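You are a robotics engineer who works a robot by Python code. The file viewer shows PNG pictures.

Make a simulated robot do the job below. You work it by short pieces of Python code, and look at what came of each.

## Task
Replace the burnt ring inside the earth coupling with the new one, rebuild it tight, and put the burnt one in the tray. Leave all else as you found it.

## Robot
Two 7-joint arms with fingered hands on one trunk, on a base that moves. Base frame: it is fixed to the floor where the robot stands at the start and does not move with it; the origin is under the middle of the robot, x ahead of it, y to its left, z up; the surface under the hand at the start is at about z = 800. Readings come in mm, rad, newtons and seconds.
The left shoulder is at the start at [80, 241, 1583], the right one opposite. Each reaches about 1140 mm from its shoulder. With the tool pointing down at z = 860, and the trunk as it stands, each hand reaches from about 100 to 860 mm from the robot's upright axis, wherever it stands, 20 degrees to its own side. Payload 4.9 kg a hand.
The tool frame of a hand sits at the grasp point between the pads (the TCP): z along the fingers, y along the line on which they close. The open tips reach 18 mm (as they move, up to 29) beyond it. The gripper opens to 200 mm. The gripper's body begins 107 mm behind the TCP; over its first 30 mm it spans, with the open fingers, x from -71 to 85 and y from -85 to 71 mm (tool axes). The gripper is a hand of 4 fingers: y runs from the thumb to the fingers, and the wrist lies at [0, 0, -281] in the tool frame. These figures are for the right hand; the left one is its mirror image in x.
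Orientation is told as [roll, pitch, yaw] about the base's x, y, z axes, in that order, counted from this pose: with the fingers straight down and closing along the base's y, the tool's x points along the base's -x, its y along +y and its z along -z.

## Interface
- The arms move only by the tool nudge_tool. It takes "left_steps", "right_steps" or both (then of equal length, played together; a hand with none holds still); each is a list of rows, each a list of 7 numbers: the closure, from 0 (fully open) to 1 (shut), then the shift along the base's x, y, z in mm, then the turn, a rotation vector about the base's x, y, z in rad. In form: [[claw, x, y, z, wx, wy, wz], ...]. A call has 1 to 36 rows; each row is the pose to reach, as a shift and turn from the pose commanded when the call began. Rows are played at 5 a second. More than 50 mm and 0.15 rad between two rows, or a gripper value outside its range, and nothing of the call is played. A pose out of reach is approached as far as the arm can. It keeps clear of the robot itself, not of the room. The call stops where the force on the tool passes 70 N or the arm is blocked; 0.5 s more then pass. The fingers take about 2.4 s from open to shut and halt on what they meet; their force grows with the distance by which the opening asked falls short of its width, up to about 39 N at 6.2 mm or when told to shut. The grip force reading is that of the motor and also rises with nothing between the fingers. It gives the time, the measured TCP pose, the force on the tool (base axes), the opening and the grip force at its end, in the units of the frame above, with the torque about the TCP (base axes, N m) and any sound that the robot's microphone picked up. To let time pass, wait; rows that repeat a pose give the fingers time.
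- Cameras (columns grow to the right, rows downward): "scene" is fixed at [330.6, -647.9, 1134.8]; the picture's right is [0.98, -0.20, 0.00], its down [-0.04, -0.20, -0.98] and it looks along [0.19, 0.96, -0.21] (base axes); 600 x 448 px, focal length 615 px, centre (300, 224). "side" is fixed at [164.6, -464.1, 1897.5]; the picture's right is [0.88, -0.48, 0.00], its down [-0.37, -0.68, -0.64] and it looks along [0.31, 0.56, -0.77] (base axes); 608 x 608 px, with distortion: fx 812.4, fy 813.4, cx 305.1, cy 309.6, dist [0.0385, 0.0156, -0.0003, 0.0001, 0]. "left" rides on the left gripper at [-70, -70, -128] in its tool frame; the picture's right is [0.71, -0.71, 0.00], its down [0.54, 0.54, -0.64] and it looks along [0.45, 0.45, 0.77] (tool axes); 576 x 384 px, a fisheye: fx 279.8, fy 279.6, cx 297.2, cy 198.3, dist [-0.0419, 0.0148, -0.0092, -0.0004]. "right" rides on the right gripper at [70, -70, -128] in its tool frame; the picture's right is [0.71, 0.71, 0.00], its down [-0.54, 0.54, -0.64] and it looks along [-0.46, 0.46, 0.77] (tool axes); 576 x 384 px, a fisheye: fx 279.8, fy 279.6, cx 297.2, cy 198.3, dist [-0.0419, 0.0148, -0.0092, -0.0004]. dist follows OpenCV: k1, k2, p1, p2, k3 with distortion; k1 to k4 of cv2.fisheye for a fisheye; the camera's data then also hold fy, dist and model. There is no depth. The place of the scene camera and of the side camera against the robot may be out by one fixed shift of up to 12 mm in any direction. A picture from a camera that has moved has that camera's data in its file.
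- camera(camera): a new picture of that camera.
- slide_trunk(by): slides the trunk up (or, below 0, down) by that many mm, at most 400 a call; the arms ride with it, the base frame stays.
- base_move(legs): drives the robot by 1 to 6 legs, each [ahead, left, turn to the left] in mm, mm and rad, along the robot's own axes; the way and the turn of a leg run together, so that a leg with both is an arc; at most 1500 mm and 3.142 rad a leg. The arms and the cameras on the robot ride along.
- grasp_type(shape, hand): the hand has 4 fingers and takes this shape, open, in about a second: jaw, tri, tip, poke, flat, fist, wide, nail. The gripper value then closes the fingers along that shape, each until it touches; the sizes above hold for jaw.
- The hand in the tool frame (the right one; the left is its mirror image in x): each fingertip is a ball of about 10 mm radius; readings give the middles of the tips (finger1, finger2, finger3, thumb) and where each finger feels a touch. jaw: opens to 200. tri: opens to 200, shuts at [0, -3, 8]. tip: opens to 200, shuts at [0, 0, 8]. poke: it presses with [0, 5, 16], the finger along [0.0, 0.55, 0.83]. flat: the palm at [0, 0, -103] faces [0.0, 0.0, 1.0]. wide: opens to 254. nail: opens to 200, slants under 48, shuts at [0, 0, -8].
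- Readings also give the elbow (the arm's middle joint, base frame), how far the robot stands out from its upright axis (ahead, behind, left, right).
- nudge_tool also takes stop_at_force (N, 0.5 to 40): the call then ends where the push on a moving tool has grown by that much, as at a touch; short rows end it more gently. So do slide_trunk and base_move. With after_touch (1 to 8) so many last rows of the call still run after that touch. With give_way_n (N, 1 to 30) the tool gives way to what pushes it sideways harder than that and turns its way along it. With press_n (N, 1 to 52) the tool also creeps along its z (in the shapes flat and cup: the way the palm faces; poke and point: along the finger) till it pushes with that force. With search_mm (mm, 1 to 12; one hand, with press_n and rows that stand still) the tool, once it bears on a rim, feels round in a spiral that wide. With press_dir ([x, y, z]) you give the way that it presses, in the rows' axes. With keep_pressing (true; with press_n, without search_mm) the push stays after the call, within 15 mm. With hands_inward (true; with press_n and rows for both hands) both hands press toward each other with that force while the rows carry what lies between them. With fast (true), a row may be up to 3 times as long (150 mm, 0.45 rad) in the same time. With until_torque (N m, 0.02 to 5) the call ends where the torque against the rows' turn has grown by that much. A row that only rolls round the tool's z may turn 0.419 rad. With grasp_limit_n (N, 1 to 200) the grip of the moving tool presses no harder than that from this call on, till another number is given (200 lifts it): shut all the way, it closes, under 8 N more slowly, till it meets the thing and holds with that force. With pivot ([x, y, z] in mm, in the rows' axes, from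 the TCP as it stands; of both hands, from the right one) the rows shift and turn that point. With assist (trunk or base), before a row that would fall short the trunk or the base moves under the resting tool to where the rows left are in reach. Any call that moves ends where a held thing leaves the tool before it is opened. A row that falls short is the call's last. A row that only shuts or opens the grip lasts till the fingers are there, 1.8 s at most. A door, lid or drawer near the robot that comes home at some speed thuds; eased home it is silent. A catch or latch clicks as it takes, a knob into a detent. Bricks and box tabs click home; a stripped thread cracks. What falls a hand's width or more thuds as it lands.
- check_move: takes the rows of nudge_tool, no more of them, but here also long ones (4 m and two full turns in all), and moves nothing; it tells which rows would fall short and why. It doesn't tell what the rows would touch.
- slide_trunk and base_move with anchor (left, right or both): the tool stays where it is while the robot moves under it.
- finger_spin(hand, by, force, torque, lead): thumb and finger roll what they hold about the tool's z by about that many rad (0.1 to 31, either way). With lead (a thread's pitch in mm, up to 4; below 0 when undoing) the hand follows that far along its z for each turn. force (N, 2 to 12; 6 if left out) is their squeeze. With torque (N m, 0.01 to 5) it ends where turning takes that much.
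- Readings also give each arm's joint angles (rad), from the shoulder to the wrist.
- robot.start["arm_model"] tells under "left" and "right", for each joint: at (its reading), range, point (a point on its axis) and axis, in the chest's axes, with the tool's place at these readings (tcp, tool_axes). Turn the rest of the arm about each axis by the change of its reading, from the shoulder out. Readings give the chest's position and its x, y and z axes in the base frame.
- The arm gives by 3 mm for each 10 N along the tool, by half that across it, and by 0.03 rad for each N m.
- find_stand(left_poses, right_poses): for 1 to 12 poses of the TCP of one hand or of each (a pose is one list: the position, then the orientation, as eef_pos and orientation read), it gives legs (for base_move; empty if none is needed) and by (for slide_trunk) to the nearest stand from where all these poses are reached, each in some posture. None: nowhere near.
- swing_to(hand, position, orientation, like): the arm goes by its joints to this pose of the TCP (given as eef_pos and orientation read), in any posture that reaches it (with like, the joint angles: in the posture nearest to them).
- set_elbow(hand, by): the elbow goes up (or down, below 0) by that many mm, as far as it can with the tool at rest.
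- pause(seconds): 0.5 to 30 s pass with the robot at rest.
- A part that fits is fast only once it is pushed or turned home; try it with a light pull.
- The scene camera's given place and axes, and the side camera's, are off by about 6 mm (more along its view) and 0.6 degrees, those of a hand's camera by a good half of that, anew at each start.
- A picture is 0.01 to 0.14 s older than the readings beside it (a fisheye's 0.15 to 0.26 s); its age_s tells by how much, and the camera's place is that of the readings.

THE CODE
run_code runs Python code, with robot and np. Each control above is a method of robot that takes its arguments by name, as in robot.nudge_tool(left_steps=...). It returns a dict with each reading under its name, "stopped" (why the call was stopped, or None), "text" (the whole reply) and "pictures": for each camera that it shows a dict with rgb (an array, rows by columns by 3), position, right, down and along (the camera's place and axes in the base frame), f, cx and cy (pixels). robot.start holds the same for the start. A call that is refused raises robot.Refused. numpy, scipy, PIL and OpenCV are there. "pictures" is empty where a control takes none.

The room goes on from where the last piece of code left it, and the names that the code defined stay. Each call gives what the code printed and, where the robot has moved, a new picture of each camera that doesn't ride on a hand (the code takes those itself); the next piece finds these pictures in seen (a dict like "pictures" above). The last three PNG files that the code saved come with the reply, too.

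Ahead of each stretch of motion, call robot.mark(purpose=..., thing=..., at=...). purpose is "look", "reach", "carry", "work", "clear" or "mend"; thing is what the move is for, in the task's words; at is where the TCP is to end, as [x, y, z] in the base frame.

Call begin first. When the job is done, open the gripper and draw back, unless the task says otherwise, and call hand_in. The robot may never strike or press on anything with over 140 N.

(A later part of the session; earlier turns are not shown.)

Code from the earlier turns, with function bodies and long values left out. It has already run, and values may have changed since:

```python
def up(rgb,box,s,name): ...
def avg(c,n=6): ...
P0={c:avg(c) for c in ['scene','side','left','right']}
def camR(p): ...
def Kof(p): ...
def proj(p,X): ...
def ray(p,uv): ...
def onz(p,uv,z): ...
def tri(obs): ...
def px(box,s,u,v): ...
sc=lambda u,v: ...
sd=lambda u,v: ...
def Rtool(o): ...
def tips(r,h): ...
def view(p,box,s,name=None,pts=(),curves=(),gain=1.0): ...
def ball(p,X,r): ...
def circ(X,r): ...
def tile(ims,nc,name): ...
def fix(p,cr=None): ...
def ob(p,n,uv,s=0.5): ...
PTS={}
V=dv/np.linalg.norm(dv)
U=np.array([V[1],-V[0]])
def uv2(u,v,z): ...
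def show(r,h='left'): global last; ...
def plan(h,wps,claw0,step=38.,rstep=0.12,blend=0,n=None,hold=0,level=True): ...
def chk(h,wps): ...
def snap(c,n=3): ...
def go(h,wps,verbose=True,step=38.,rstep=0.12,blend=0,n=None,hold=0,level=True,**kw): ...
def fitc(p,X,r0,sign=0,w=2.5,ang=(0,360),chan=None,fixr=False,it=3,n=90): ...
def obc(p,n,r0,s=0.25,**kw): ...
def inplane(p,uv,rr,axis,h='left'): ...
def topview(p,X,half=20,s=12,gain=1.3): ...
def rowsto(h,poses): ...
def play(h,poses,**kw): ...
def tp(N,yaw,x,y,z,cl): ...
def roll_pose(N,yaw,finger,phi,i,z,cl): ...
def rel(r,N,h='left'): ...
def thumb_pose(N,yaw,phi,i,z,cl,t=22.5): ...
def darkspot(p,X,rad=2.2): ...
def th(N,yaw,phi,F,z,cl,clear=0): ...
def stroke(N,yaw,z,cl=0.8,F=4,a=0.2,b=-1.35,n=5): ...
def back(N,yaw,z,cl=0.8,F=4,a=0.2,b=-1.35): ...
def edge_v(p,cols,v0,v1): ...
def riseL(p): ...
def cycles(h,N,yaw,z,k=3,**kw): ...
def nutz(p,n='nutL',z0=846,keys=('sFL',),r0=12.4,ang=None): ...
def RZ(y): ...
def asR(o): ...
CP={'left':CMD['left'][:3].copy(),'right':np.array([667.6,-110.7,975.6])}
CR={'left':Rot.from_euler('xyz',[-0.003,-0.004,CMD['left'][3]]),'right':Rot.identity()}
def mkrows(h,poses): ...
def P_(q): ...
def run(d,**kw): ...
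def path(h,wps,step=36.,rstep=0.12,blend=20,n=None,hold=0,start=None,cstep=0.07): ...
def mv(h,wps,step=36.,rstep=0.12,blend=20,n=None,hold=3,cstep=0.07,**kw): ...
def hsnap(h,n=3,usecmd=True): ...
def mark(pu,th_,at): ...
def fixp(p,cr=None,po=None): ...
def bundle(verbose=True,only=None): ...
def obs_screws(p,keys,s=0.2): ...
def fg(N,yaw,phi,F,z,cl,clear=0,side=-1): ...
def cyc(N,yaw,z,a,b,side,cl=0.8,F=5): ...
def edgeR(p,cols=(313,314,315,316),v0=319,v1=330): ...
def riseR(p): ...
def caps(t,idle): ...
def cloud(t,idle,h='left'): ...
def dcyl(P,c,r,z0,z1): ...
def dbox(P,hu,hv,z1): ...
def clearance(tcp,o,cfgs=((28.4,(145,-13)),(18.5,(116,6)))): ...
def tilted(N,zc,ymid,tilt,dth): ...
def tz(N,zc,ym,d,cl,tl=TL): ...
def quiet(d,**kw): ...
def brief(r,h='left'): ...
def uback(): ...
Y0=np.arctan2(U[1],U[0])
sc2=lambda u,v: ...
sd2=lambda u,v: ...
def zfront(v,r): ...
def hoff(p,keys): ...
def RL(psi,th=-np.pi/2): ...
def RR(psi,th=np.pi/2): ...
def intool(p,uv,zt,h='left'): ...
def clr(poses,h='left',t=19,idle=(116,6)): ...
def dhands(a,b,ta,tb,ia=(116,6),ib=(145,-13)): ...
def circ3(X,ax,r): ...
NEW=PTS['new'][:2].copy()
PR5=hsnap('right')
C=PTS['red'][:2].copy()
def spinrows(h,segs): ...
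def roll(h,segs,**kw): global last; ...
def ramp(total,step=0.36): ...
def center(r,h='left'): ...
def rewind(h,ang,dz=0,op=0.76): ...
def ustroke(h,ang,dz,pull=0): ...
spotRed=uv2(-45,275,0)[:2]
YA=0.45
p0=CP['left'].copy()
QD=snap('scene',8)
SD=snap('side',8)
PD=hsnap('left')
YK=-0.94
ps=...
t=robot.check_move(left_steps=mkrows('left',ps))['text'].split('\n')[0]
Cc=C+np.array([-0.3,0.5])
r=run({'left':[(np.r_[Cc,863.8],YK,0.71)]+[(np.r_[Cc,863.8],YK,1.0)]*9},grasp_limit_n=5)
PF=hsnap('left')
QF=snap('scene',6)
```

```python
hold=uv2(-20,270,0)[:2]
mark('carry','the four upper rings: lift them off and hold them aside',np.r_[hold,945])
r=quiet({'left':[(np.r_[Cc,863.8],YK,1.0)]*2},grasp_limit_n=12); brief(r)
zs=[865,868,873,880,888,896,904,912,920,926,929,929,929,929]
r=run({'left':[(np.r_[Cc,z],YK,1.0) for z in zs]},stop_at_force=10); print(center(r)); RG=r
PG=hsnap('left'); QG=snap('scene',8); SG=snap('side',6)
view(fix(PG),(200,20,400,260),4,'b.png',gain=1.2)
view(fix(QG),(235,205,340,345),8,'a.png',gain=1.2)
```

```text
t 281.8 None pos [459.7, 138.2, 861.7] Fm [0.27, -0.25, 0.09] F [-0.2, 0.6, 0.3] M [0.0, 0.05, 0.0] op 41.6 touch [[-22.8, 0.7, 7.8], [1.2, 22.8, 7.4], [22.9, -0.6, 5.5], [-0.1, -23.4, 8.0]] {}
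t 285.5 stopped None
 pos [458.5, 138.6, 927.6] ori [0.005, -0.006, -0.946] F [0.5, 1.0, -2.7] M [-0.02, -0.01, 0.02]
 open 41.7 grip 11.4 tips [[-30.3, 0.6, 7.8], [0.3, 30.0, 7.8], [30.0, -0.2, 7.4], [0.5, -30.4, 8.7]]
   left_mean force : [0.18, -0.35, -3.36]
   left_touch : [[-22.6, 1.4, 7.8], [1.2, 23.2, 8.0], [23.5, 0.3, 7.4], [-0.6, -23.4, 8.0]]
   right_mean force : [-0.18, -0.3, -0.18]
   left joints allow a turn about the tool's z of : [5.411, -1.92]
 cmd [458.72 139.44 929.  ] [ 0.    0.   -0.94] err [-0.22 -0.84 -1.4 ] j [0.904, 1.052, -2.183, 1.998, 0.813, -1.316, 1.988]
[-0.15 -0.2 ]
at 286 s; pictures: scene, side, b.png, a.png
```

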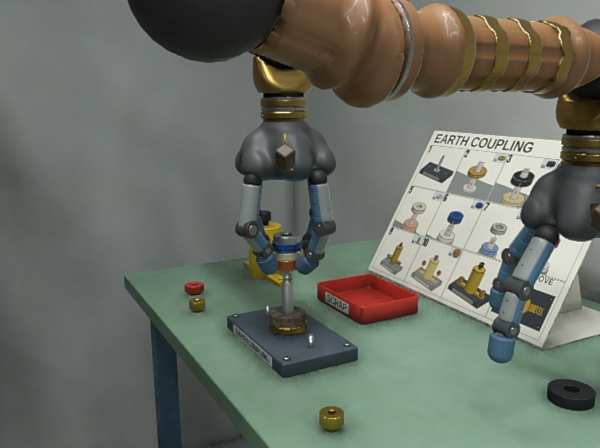

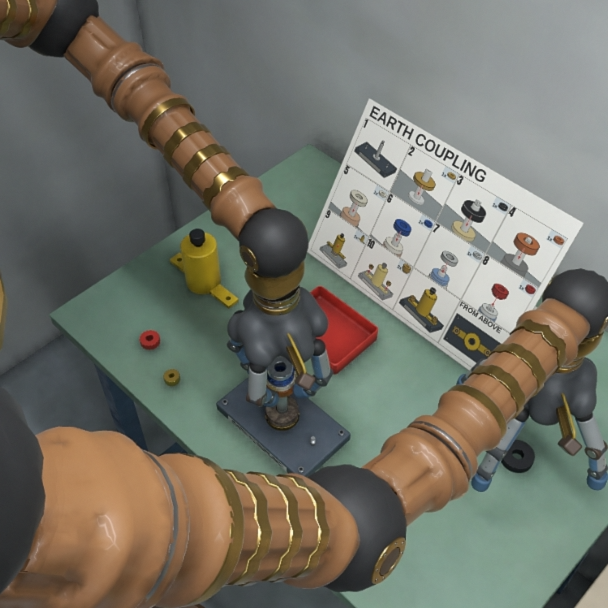

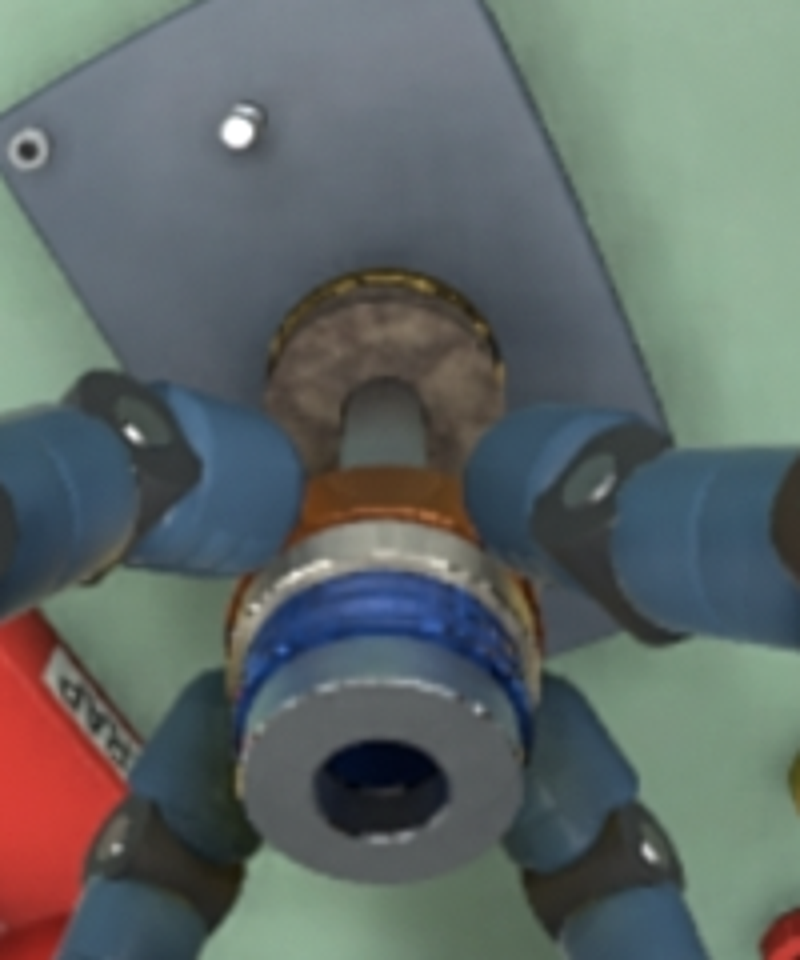

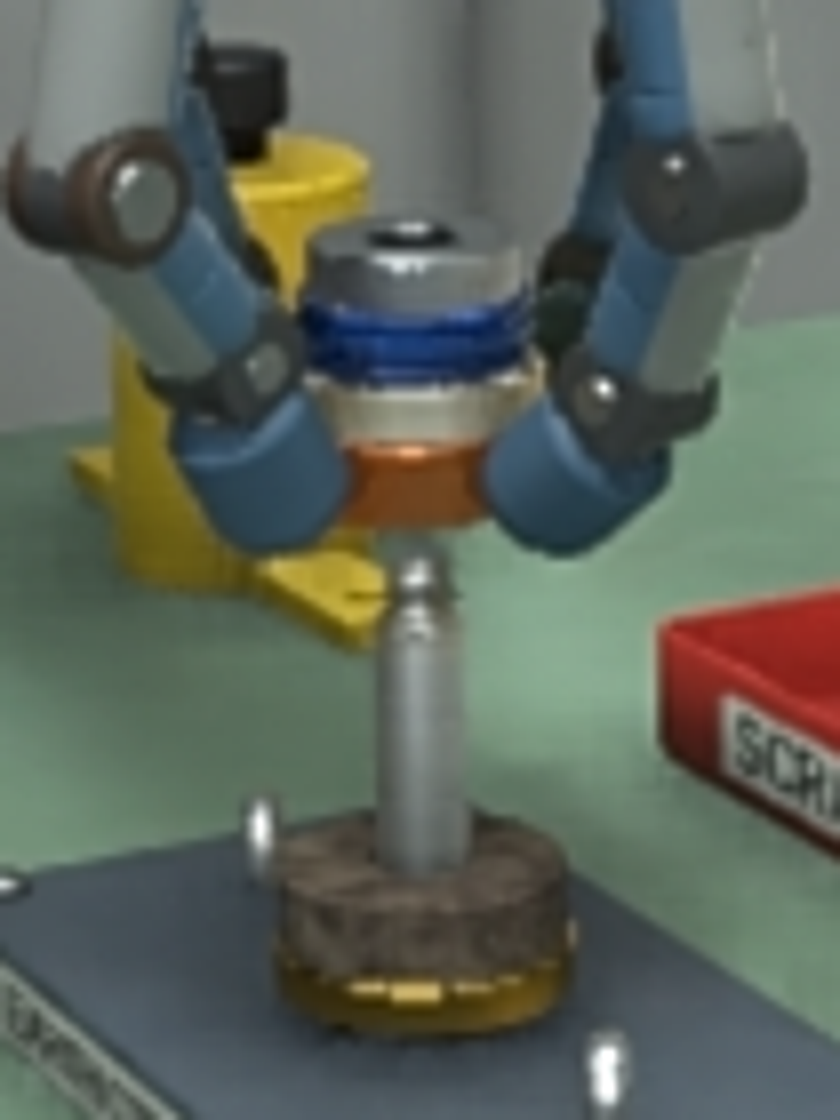

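```python
_caps=caps
def caps(t,idle):
    if idle is not None: return _caps(t,idle)
    a=_caps(t,(116,6)); a=[c for c in a if abs(c[0][0])<1]
    return a+[(p[[1,0,2]],q[[1,0,2]],r) for p,q,r in a]
YQ=0.63
Lp=path('left',[(np.r_[Cc,948],YK,1.0),(np.r_[hold,948],YK,1.0)],step=18,blend=14)
Rp=path('right',[(np.r_[NEW,940],0.35,0.2),(np.r_[C-V*40+U*25,945],YQ,0.66),(np.r_[C,932],YQ,0.66)],step=25,blend=25,hold=3)
n=max(len(Lp),len(Rp)); Lp+=[Lp[-1]]*(n-len(Lp)); Rp=[Rp[0]]*0+Rp+[Rp[-1]]*(n-len(Rp))
print(n,[round(dhands(a,b,31,10+100*(1-b[2]),None,None)) for a,b in zip(Lp,Rp)])
print([round(clr([b],'right',10+100*(1-b[2]),None)[[2,3,4]].min()) for b in Rp],clr(Lp[4:],'left',31,None))
t=robot.check_move(left_steps=mkrows('left',Lp),right_steps=mkrows('right',Rp))['text'].split('\n')[0]; print(t)
if t.startswith('every'):
    mark('reach','burnt ring',np.r_[C,849.5])
    r=run({'left':Lp,'right':Rp})
    PH=hsnap('right'); print(hoff(PH,['sNR','sFR','sNL']))
    view(fix(PH),(100,20,500,330),3,'b.png',curves=[circ(np.r_[C,846.5],24.5),circ(np.r_[C,902.5],5)],pts=[PTS[k] for k in ['sNR','sFL','sFR','sNL','studL','studR']],gain=1.3)
    PHL=hsnap('left'); tile([view(fix(p),(240,120,350,250),5,gain=1.2) for p in (PG,PHL)],2,'a.png')
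```

```text
23 [182, 183, 191, 198, 191, 180, 170, 161, 153, 145, 139, 134, 130, 127, 125, 125, 125, 119, 111, 107, 107, 107, 107]
[75, 88, 104, 118, 121, 121, 122, 100, 116, 116, 110, 106, 105, 104, 105, 105, 104, 99, 94, 92, 92, 92, 92] [ 20.53  55.8  108.5  128.5  276.7 ]
every row is in reach
t 290.4 stopped None
 pos [362.2, 391.1, 946.6] ori [-0.004, -0.002, -0.945] F [-0.6, 0.3, -3.3] M [-0.06, 0.03, 0.03]
 open 41.6 grip 12.5 tips [[-28.8, 0.9, 8.2], [0.3, 30.0, 7.8], [30.0, -0.2, 7.4], [0.5, -30.4, 8.7]]
   left_mean force : [0.16, -0.22, -3.12]
   left_touch : [[-23.5, 1.3, 7.6], [-0.6, 22.7, 7.6], [23.0, -0.1, 6.3], [-0.1, -23.1, 8.1]]
   right_mean force : [-0.25, 0.3, 0.23]
   left joints allow a turn about the tool's z of : [4.712, -1.745]
   right joints allow a turn about the tool's z of : [4.363, -1.745]
 cmd [362.59 391.92 948.  ] [ 0.    0.   -0.94] err [-0.39 -0.82 -1.4 ] j [1.463, 1.36, -2.438, 2.173, 0.815, -1.049, 1.642]
t 290.4 stopped None
 pos [457.9, 138.8, 932.7] ori [-0.001, 0.001, 0.629] F [0.5, 0.4, -0.2] M [0.0, 0.01, 0.0]
 open 68.9 grip 0.1 tips [[43.5, -0.2, 8.6], [-0.3, 43.4, 8.4], [-43.8, 0.0, 7.8], [-0.1, -44.5, 7.2]]
   left_mean force : [0.16, -0.22, -3.12]
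   left_touch : [[-23.5, 1.3, 7.6], [-0.6, 22.7, 7.6], [23.0, -0.1, 6.3], [-0.1, -23.1, 8.1]]
   right_mean force : [-0.25, 0.3, 0.23]
   left joints allow a turn about the tool's z of : [4.712, -1.745]
   right joints allow a turn about the tool's z of : [4.363, -1.745]
 cmd [459.02 138.94 932.  ] [0.   0.   0.63] err [-1.12 -0.14  0.7 ] j [-0.351, 0.201, -0.513, 1.642, 0.101, -1.815, -1.318]
[('sNR', [0.32, -0.59], -179), ('sFR', [1.26, 0.19], -79), ('sNL', [-1.24, 0.7], -40)]
[-0.11 -0.1 ]
at 290 s; pictures: scene, side, b.png, a.png
```

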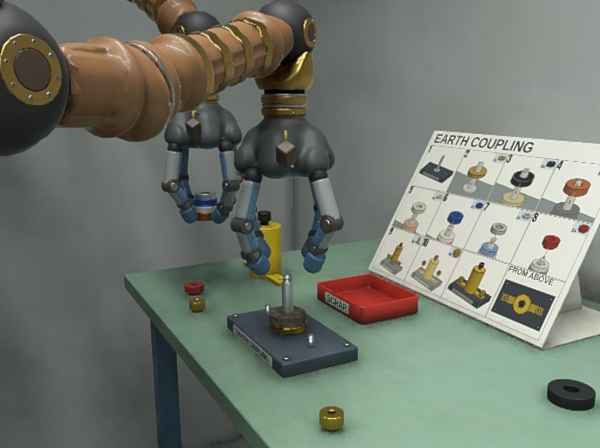

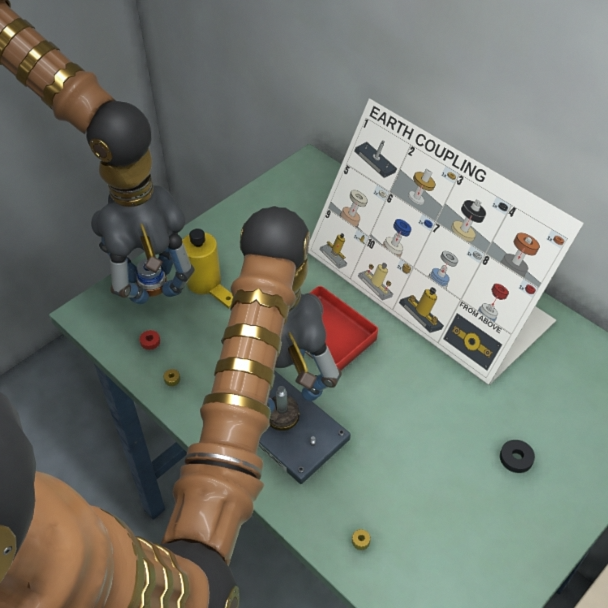

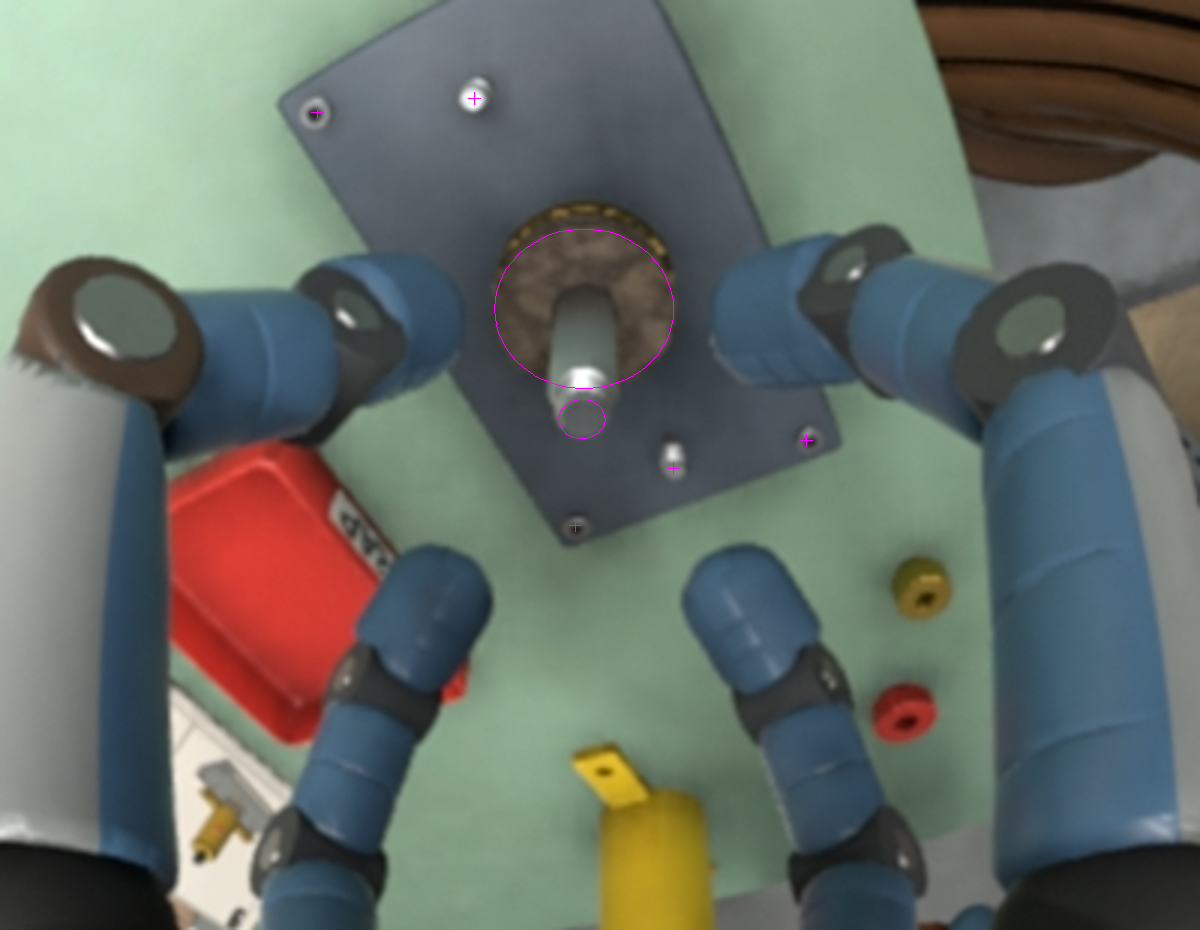

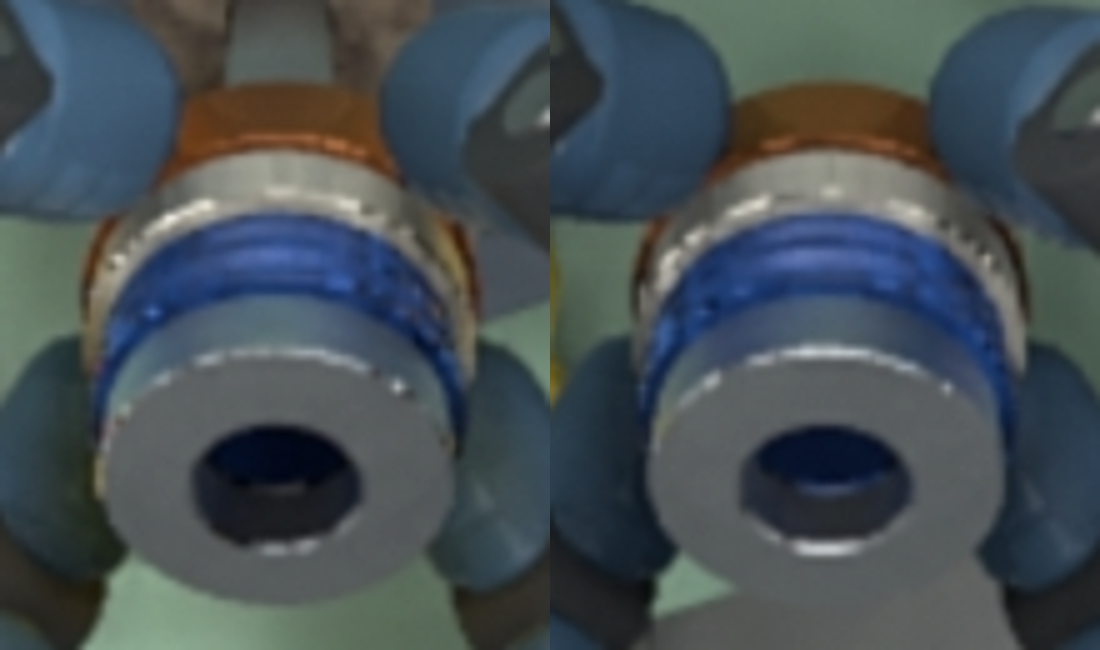

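```python
Cr=C+np.array([0.5,0.1])
ps=path('right',[(np.r_[Cr,849.3],YQ,0.68)],step=22,hold=1)
r=run({'right':ps+[(np.r_[Cr,849.3],YQ,1.0)]*9},grasp_limit_n=5); print(center(r,'right')); RI=r
PI=hsnap('right'); QI=snap('scene',6)
view(fix(PI),(210,90,380,280),5,'b.png',gain=1.4)
view(fix(QI),(235,265,340,355),10,'a.png',pts=tips(r,'right'),gain=1.2)
TR=[onz(fix(snap('side',2)),uv,824) for uv in [(320,287),(377,329),(335,366),(277,322)]]; print(TR,np.mean(TR,0))
```

```text
t 294.7 stopped None
 pos [458.5, 137.8, 848.6] ori [-0.003, 0.001, 0.629] F [1.0, -0.3, 0.4] M [-0.01, -0.02, -0.01]
 open 43.0 grip 5.4 tips [[30.9, 0.4, 8.6], [0.0, 34.4, 8.4], [-33.7, -0.3, 8.9], [-0.2, -30.2, 8.2]]
   left_mean force : [0.02, -0.05, -3.23]
   left_touch : [[-22.9, 1.3, 7.9], [0.6, 22.6, 8.1], [23.1, 0.0, 8.1], [-0.2, -22.6, 7.5]]
   right_mean force : [0.08, -0.1, 0.11]
   right_touch : [[23.7, -1.1, 7.8], [0.9, 25.4, 8.2], [-24.7, 0.5, 8.3], [-1.3, -22.3, 7.7]]
   right joints allow a turn about the tool's z of : [4.363, -1.745]
 cmd [459.52 139.04 849.3 ] [0.   0.   0.63] err [-1.02 -1.24 -0.7 ] j [-0.356, 0.192, -0.518, 1.452, 0.094, -1.618, -1.326]
[-1.4  2.1]
[array([640.38, 339.97, 824.  ]), array([678.27, 212.78, 824.  ]), array([578.3 , 181.12, 824.  ]), array([538.13, 306.94, 824.  ])] [608.77 260.2  824.  ]
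at 295 s; pictures: scene, side, b.png, a.png
```

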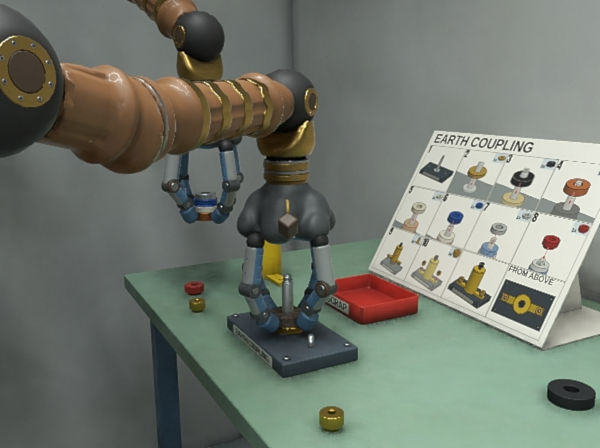

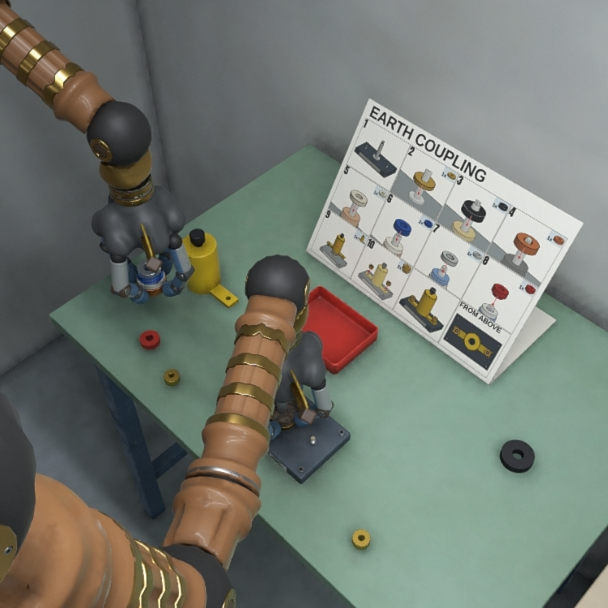

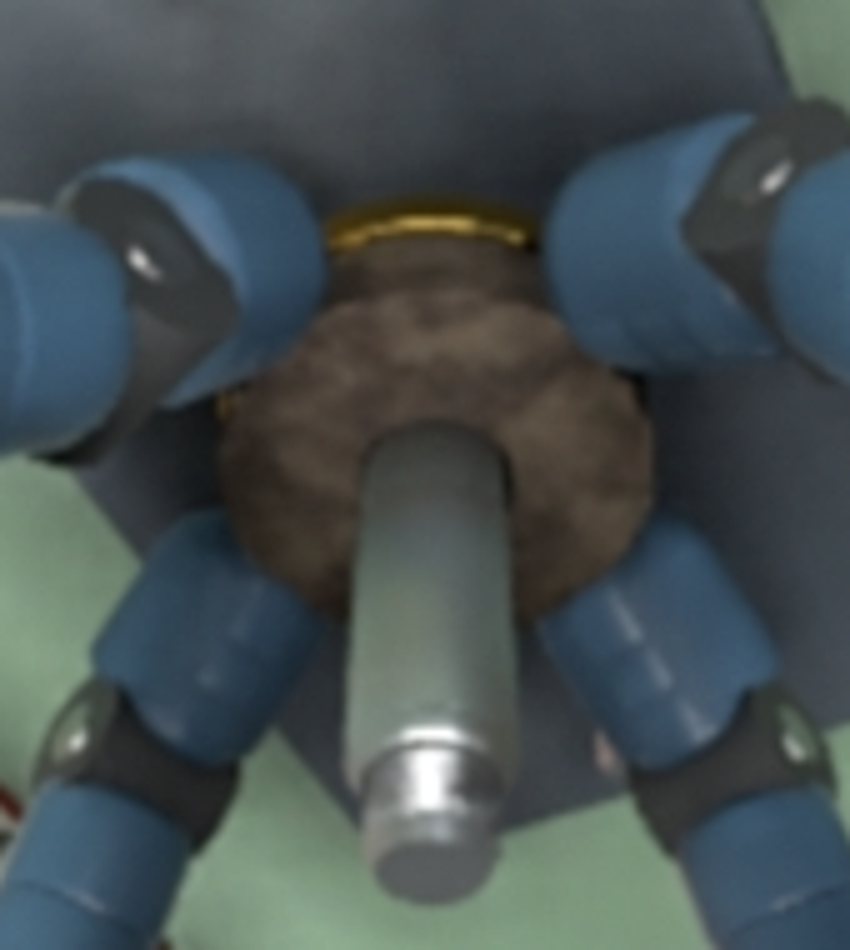

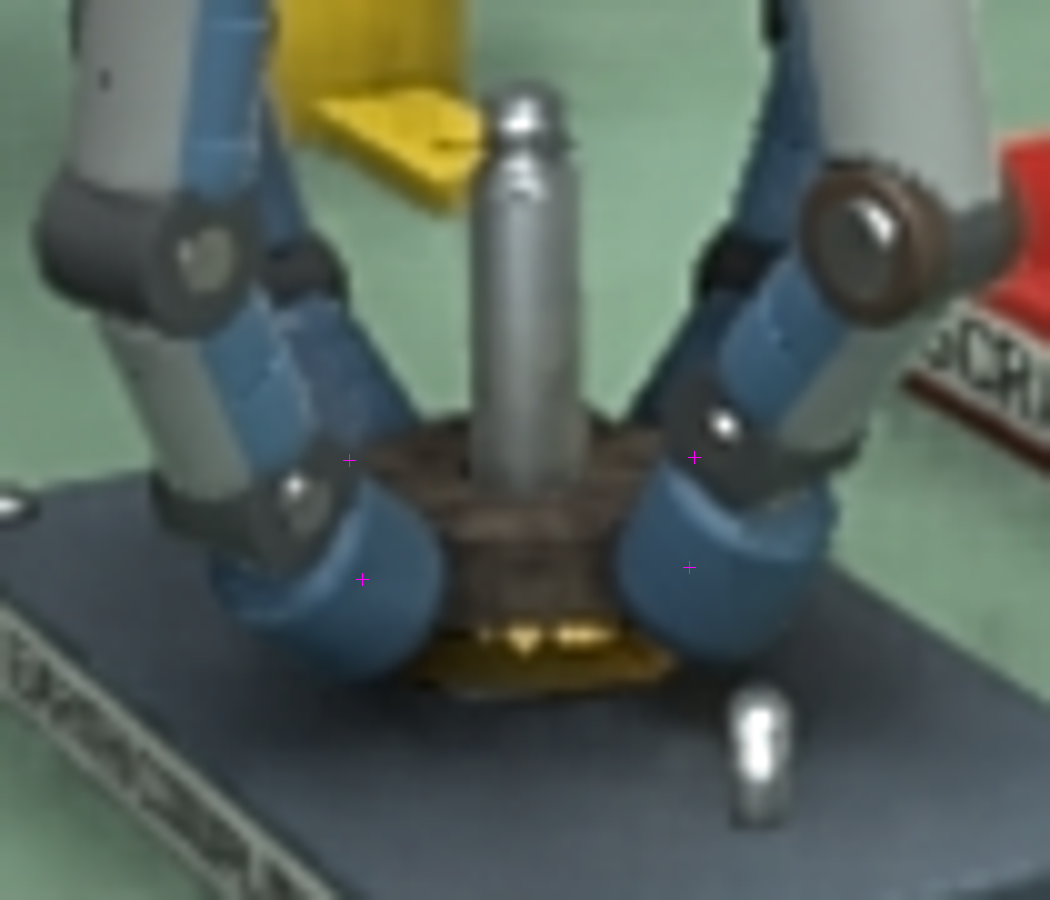

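```python
spotT=uv2(177,62,0)[:2]; YT=Y0+np.pi/4-0.1
mark('carry','burnt ring: into the scrap tray',np.r_[spotT,826])
zs=[851,855,862,872,884,896,908,918,926,930,930,930]
r=run({'right':[(np.r_[Cr,z],YQ,1.0) for z in zs]},stop_at_force=10,grasp_limit_n=9); RJ=r; print(center(r,'right'))
PJ=hsnap('right'); QJ=snap('scene',8)
ps=path('right',[(np.r_[Cr,938],YQ,1.0),(np.r_[spotT,900],YT,1.0),(np.r_[spotT,838],YT,1.0)],blend=15,step=30)
print(robot.check_move(right_steps=mkrows('right',ps+[(np.r_[spotT,824],YT,1.0)]))['text'].split('\n')[0])
print(min(dhands((CP['left'],CR['left']),b,31,32,None,None) for b in ps),clr(ps[3:],'right',32,None))
view(fix(PJ),(200,20,400,260),4,'b.png',gain=1.4)
view(fix(QJ),(235,215,340,345),8,'a.png',gain=1.2)
```

```text
t 298.8 stopped None
 pos [459.4, 137.7, 930.2] ori [-0.001, 0.001, 0.629] F [0.7, -0.7, -1.0] M [-0.03, 0.01, 0.05]
 open 43.7 grip 8.8 tips [[30.9, 0.4, 8.6], [-0.6, 32.8, 7.7], [-32.0, 0.8, 7.3], [-0.6, -28.9, 7.9]]
   left_mean force : [-0.08, 0.05, -2.89]
   left_touch : [[-22.8, 0.5, 7.8], [-0.3, 23.3, 8.3], [23.3, 0.4, 7.4], [-0.4, -23.5, 8.4]]
   right_mean force : [-0.27, 0.07, -0.77]
   right_touch : [[24.0, -0.3, 8.6], [0.9, 25.9, 7.7], [-25.5, 0.9, 8.4], [0.1, -21.7, 7.9]]
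   right joints allow a turn about the tool's z of : [4.363, -1.745]
 cmd [459.52 139.04 930.  ] [0.   0.   0.63] err [-0.12 -1.34  0.2 ] j [-0.351, 0.204, -0.515, 1.635, 0.103, -1.812, -1.318]
[-0.55  1.95]
every row is in reach
99.17613748023881 [ 10.98 155.65  75.84  18.5   72.  ]
at 299 s; pictures: scene, side, b.png, a.png
```

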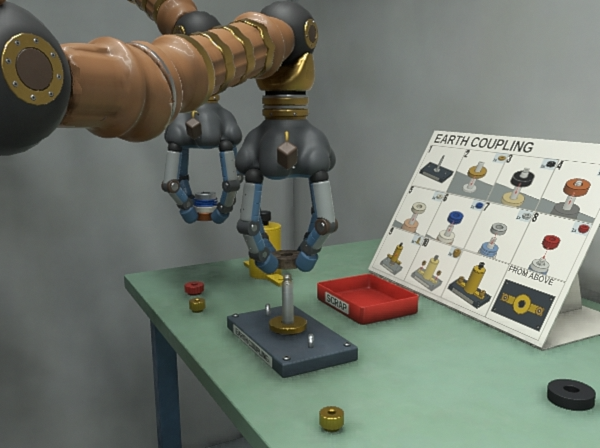

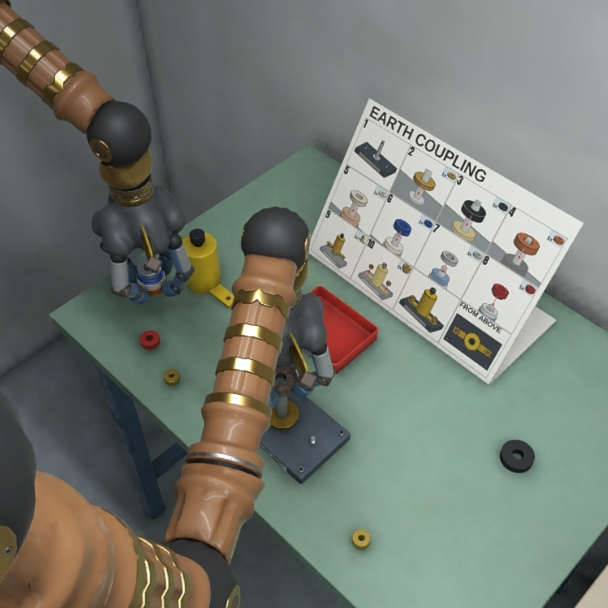

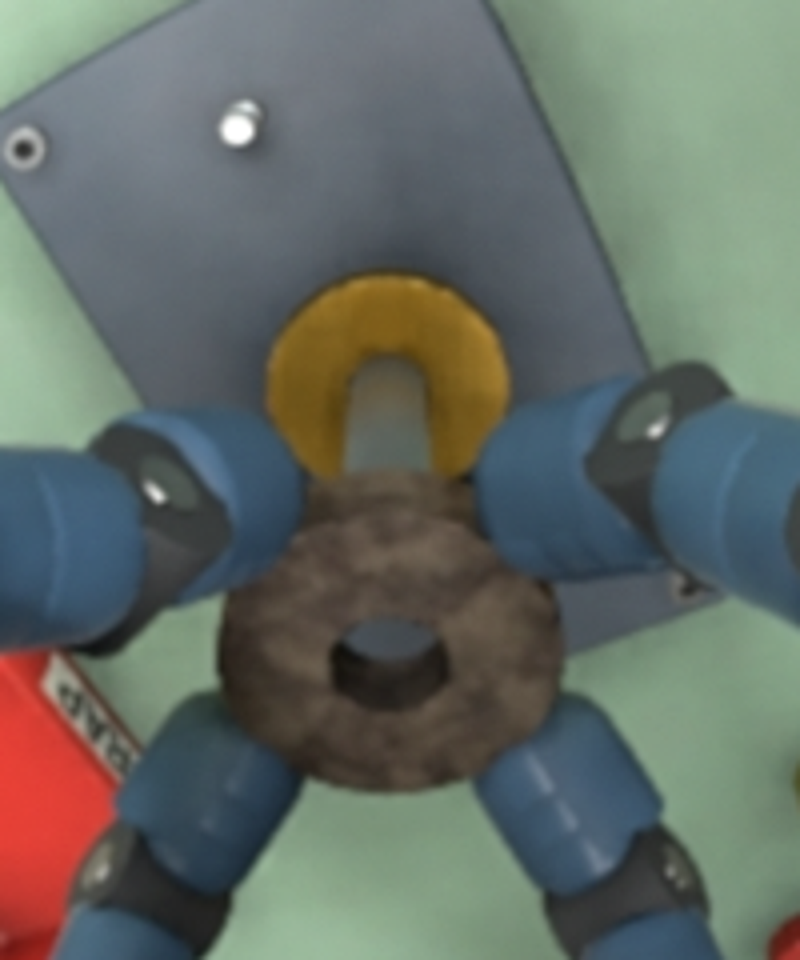

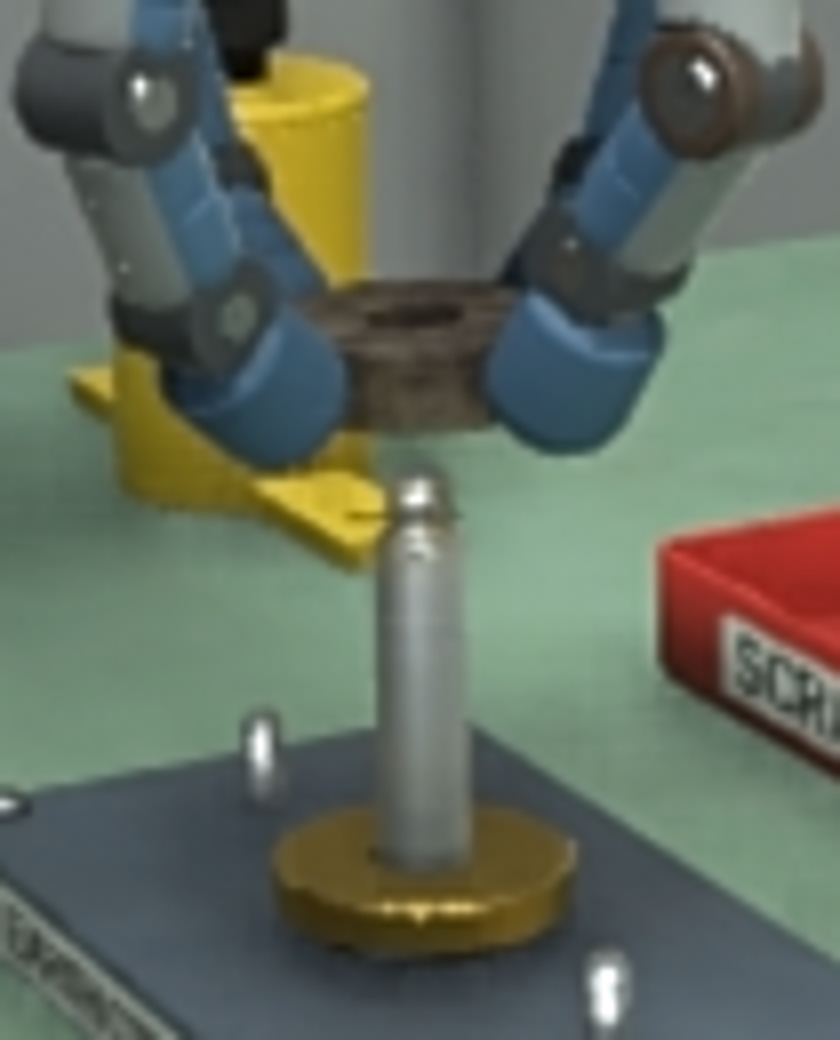

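```python
YT=Y0+np.pi/4
ps=path('right',[(np.r_[Cr,940],YQ,1.0),(np.r_[Cr+(spotT-Cr)*0.4,936],YQ+0.2,1.0),(np.r_[spotT,895],YT,1.0),(np.r_[spotT,838],YT,1.0)],blend=15,step=30)
r=run({'right':ps})
r=run({'right':[(np.r_[spotT,z],YT,1.0) for z in np.arange(835,819,-2.0)]},stop_at_force=2.5)
PK=hsnap('right'); QK=snap('scene',4)
view(fix(PK),(130,30,470,310),3,'b.png',gain=1.3)
view(fix(QK),(300,220,440,340),7,'a.png',gain=1.2)
```

```text
t 302.0 stopped None
 pos [609.9, 246.8, 838.1] ori [-0.001, 0.001, 1.073] F [0.0, -0.9, -1.1] M [0.01, 0.0, 0.0]
 open 44.3 grip 9.0 tips [[31.5, -0.2, 6.7], [0.3, 33.3, 8.2], [-32.0, 0.8, 7.3], [-0.6, -29.0, 7.1]]
   left_touch : [[-23.1, 0.6, 8.6], [1.1, 23.0, 7.6], [23.2, -0.1, 7.7], [0.1, -22.6, 8.1]]
   right_touch : [[23.3, 0.3, 6.9], [0.5, 25.5, 8.3], [-25.2, 0.8, 7.6], [0.3, -21.9, 7.6]]
   right joints allow a turn about the tool's z of : [4.887, -1.222]
 cmd [610.87 249.   838.  ] [0.   0.   1.08] err [-0.97 -2.2   0.1 ] j [-0.597, 0.773, -0.524, 0.52, 0.375, -1.241, -1.78]
t 304.2 stopped stopped in row 8 (right hand): the force on the tool changed by as much as was asked; the commanded pose now lies on the row's line, as far along as the tool got
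 pos [609.9, 246.7, 823.8] ori [0.001, 0.001, 1.073] F [0.1, 0.2, -0.7] M [-0.01, -0.02, -0.02]
 open 43.7 grip 8.9 tips [[31.0, 0.3, 6.7], [0.3, 33.3, 8.2], [-32.0, 0.8, 7.3], [-0.3, -28.5, 8.7]]
   left_touch : [[-22.8, 1.0, 7.7], [0.6, 22.9, 7.7], [23.2, 0.6, 8.4], [-0.1, -23.3, 8.5]]
   right_touch : [[24.0, 0.0, 8.0], [1.2, 27.0, 8.4], [-25.2, 1.5, 7.7], [-0.5, -21.4, 7.9]]
   right joints allow a turn about the tool's z of : [4.887, -1.222]
   stopped in row 8 (right hand) : the force on the tool changed by as much as was asked; the commanded pose now lies on the row's line, as far along as the tool got
 cmd [610.87 249.   823.8 ] [0.   0.   1.08] err [-0.97 -2.3   0.  ] j [-0.637, 0.819, -0.501, 0.387, 0.389, -1.166, -1.808]
at 304 s; pictures: scene, side, b.png, a.png
```

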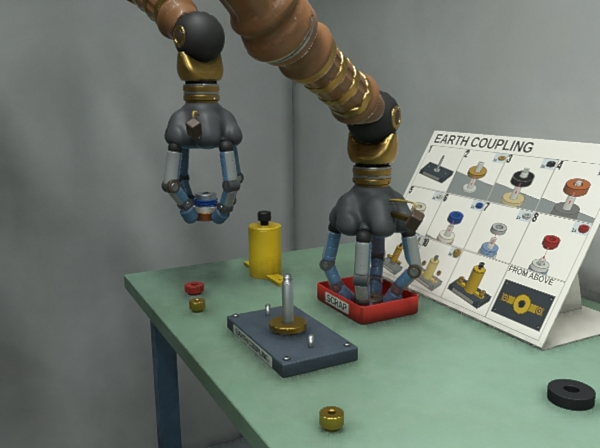

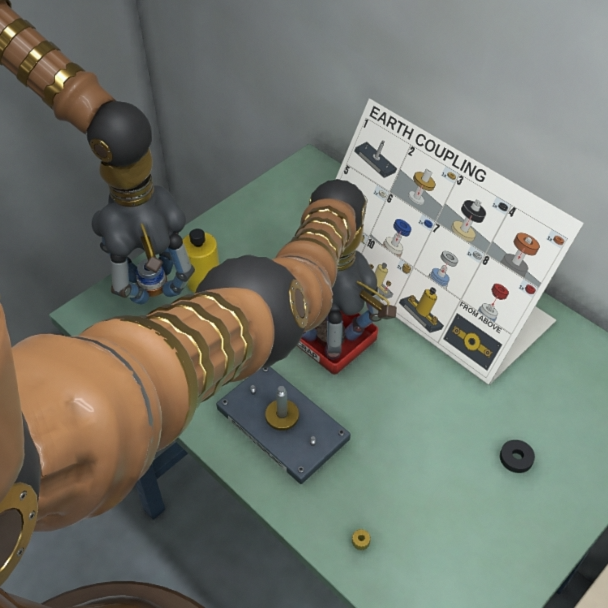

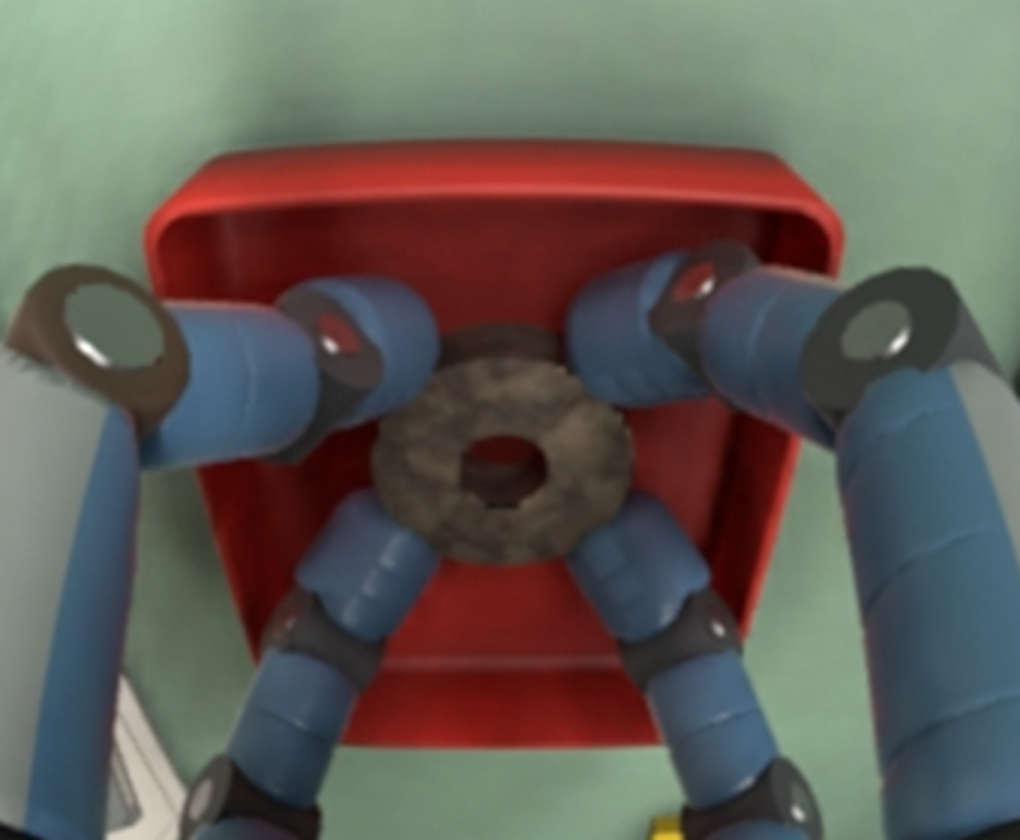

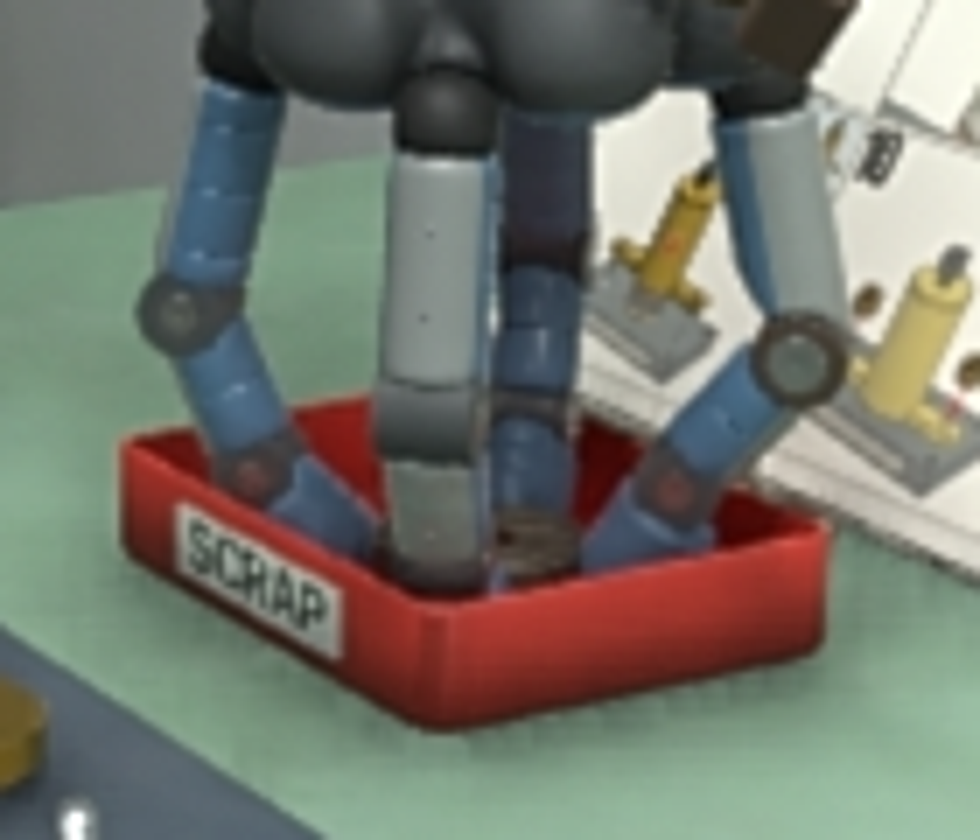

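```python
mark('clear','burnt ring',np.r_[spotT,880])
r=run({'right':[(np.r_[spotT,824.2],YT,0.725)]*2})
if not r.get('right_touch') or all(t is None for t in r['right_touch']):
    mark('reach','new ring',np.r_[NEW,820])
    Xn,rn,_,_=fitc(PR5,PTS['new'],24.5,sign=1,chan=[0,1,0],w=3,ang=(-20,140)); print(Xn,rn)
    NEWc=NEW+np.array([0.6,1.2]); YNEW=0.55
    ps=path('right',[(np.r_[spotT,880],YT,0.725),(uv2(150,-130,890),0.8,0.66),(np.r_[NEWc,875],YNEW,0.66),(np.r_[NEWc,840],YNEW,0.66)],blend=20,hold=3)
    print(clr(ps,'right',44,None))
    r=run({'right':ps})
    PM=hsnap('right'); SM=snap('side',3)
    Xn,rn,e,_=fitc(PM,PTS['new'],24.8,sign=1,chan=[0,1,0],w=3,ang=(0,150)); print(Xn,rn,e)
    view(fix(PM),(180,50,410,260),4,'b.png',gain=1.4,curves=[circ(Xn,rn),circ(Xn,8.7)])
    view(fix(SM),(260,270,400,390),6,'a.png',gain=1.2)
```

```text
t 306.6 stopped None
 pos [609.3, 248.0, 824.1] ori [0.001, 0.001, 1.073] F [-0.4, 1.5, 0.6] M [-0.01, 0.02, -0.05]
 open 53.5 grip 0.1 tips [[35.7, -1.1, 8.2], [1.3, 40.6, 8.0], [-35.7, 0.1, 7.9], [-0.3, -35.1, 8.1]]
   left_touch : [[-22.5, 1.2, 7.9], [0.7, 23.5, 7.0], [22.9, -0.4, 7.1], [-0.1, -23.0, 7.4]]
   right_touch : [None, [8.6, 66.5, -5.9], None, None]
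   right joints allow a turn about the tool's z of : [4.887, -1.222]
 cmd [610.87 249.   824.2 ] [0.   0.   1.08] err [-1.57 -1.   -0.1 ] j [-0.63, 0.806, -0.503, 0.415, 0.384, -1.18, -1.801]
at 307 s; pictures: scene, side
```

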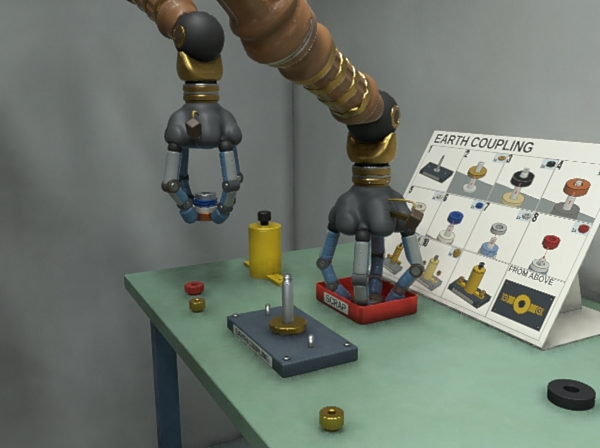

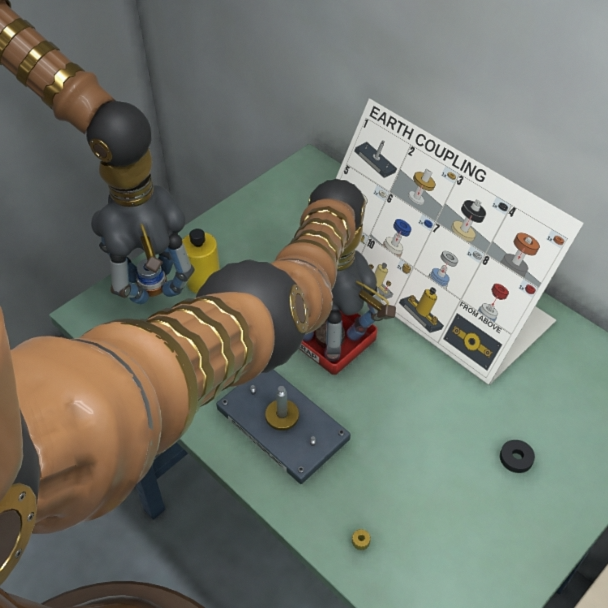

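```python
mark('reach','new ring',np.r_[NEW,820])
NEWc=NEW+np.array([0.6,1.2]); YNEW=0.55
ps=path('right',[(np.r_[spotT,882],YT,0.725),(uv2(150,-130,890),0.8,0.66),(np.r_[NEWc,875],YNEW,0.66),(np.r_[NEWc,840],YNEW,0.66)],blend=18,hold=3)
print(clr(ps,'right',44,None))
r=run({'right':ps})
PM=hsnap('right'); SM=snap('side',3)
Xn,rn,e,_=fitc(PM,PTS['new'],24.8,sign=1,chan=[0,1,0],w=3,ang=(0,150)); print(Xn,rn,e)
view(fix(PM),(180,50,410,260),4,'b.png',gain=1.4,curves=[circ(Xn,rn),circ(Xn,8.7)])
tile([view(fix(p),(260,270,400,390),5,gain=1.2) for p in (P0['side'],SM)],2,'a.png')
```

```text
[ 83.97 152.25  69.87  13.7   65.5 ]
t 311.2 stopped None
 pos [740.9, -85.3, 839.6] ori [-0.002, 0.0, 0.548] F [0.8, 0.4, 0.8] M [0.0, 0.01, -0.02]
 open 67.1 grip 0.0 tips [[43.0, 0.2, 8.1], [0.0, 42.7, 8.1], [-43.1, 0.5, 8.3], [0.2, -43.8, 8.9]]
   left_mean force : [-0.12, -0.17, -2.99]
   left_touch : [[-22.4, 0.2, 7.3], [1.0, 23.0, 7.7], [22.7, 0.4, 7.5], [0.0, -22.9, 8.4]]
   right_mean force : [-0.08, 0.26, -0.19]
   right joints allow a turn about the tool's z of : [5.061, -1.396]
 cmd [741.16 -83.72 840.  ] [0.   0.   0.55] err [-0.26 -1.58 -0.4 ] j [-0.042, 0.578, -0.393, 0.867, 0.213, -1.408, -1.777]
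[741.37 -83.61 813.47] 25.163507117115074 0.06855827465707875
at 311 s; pictures: scene, side, b.png, a.png
```

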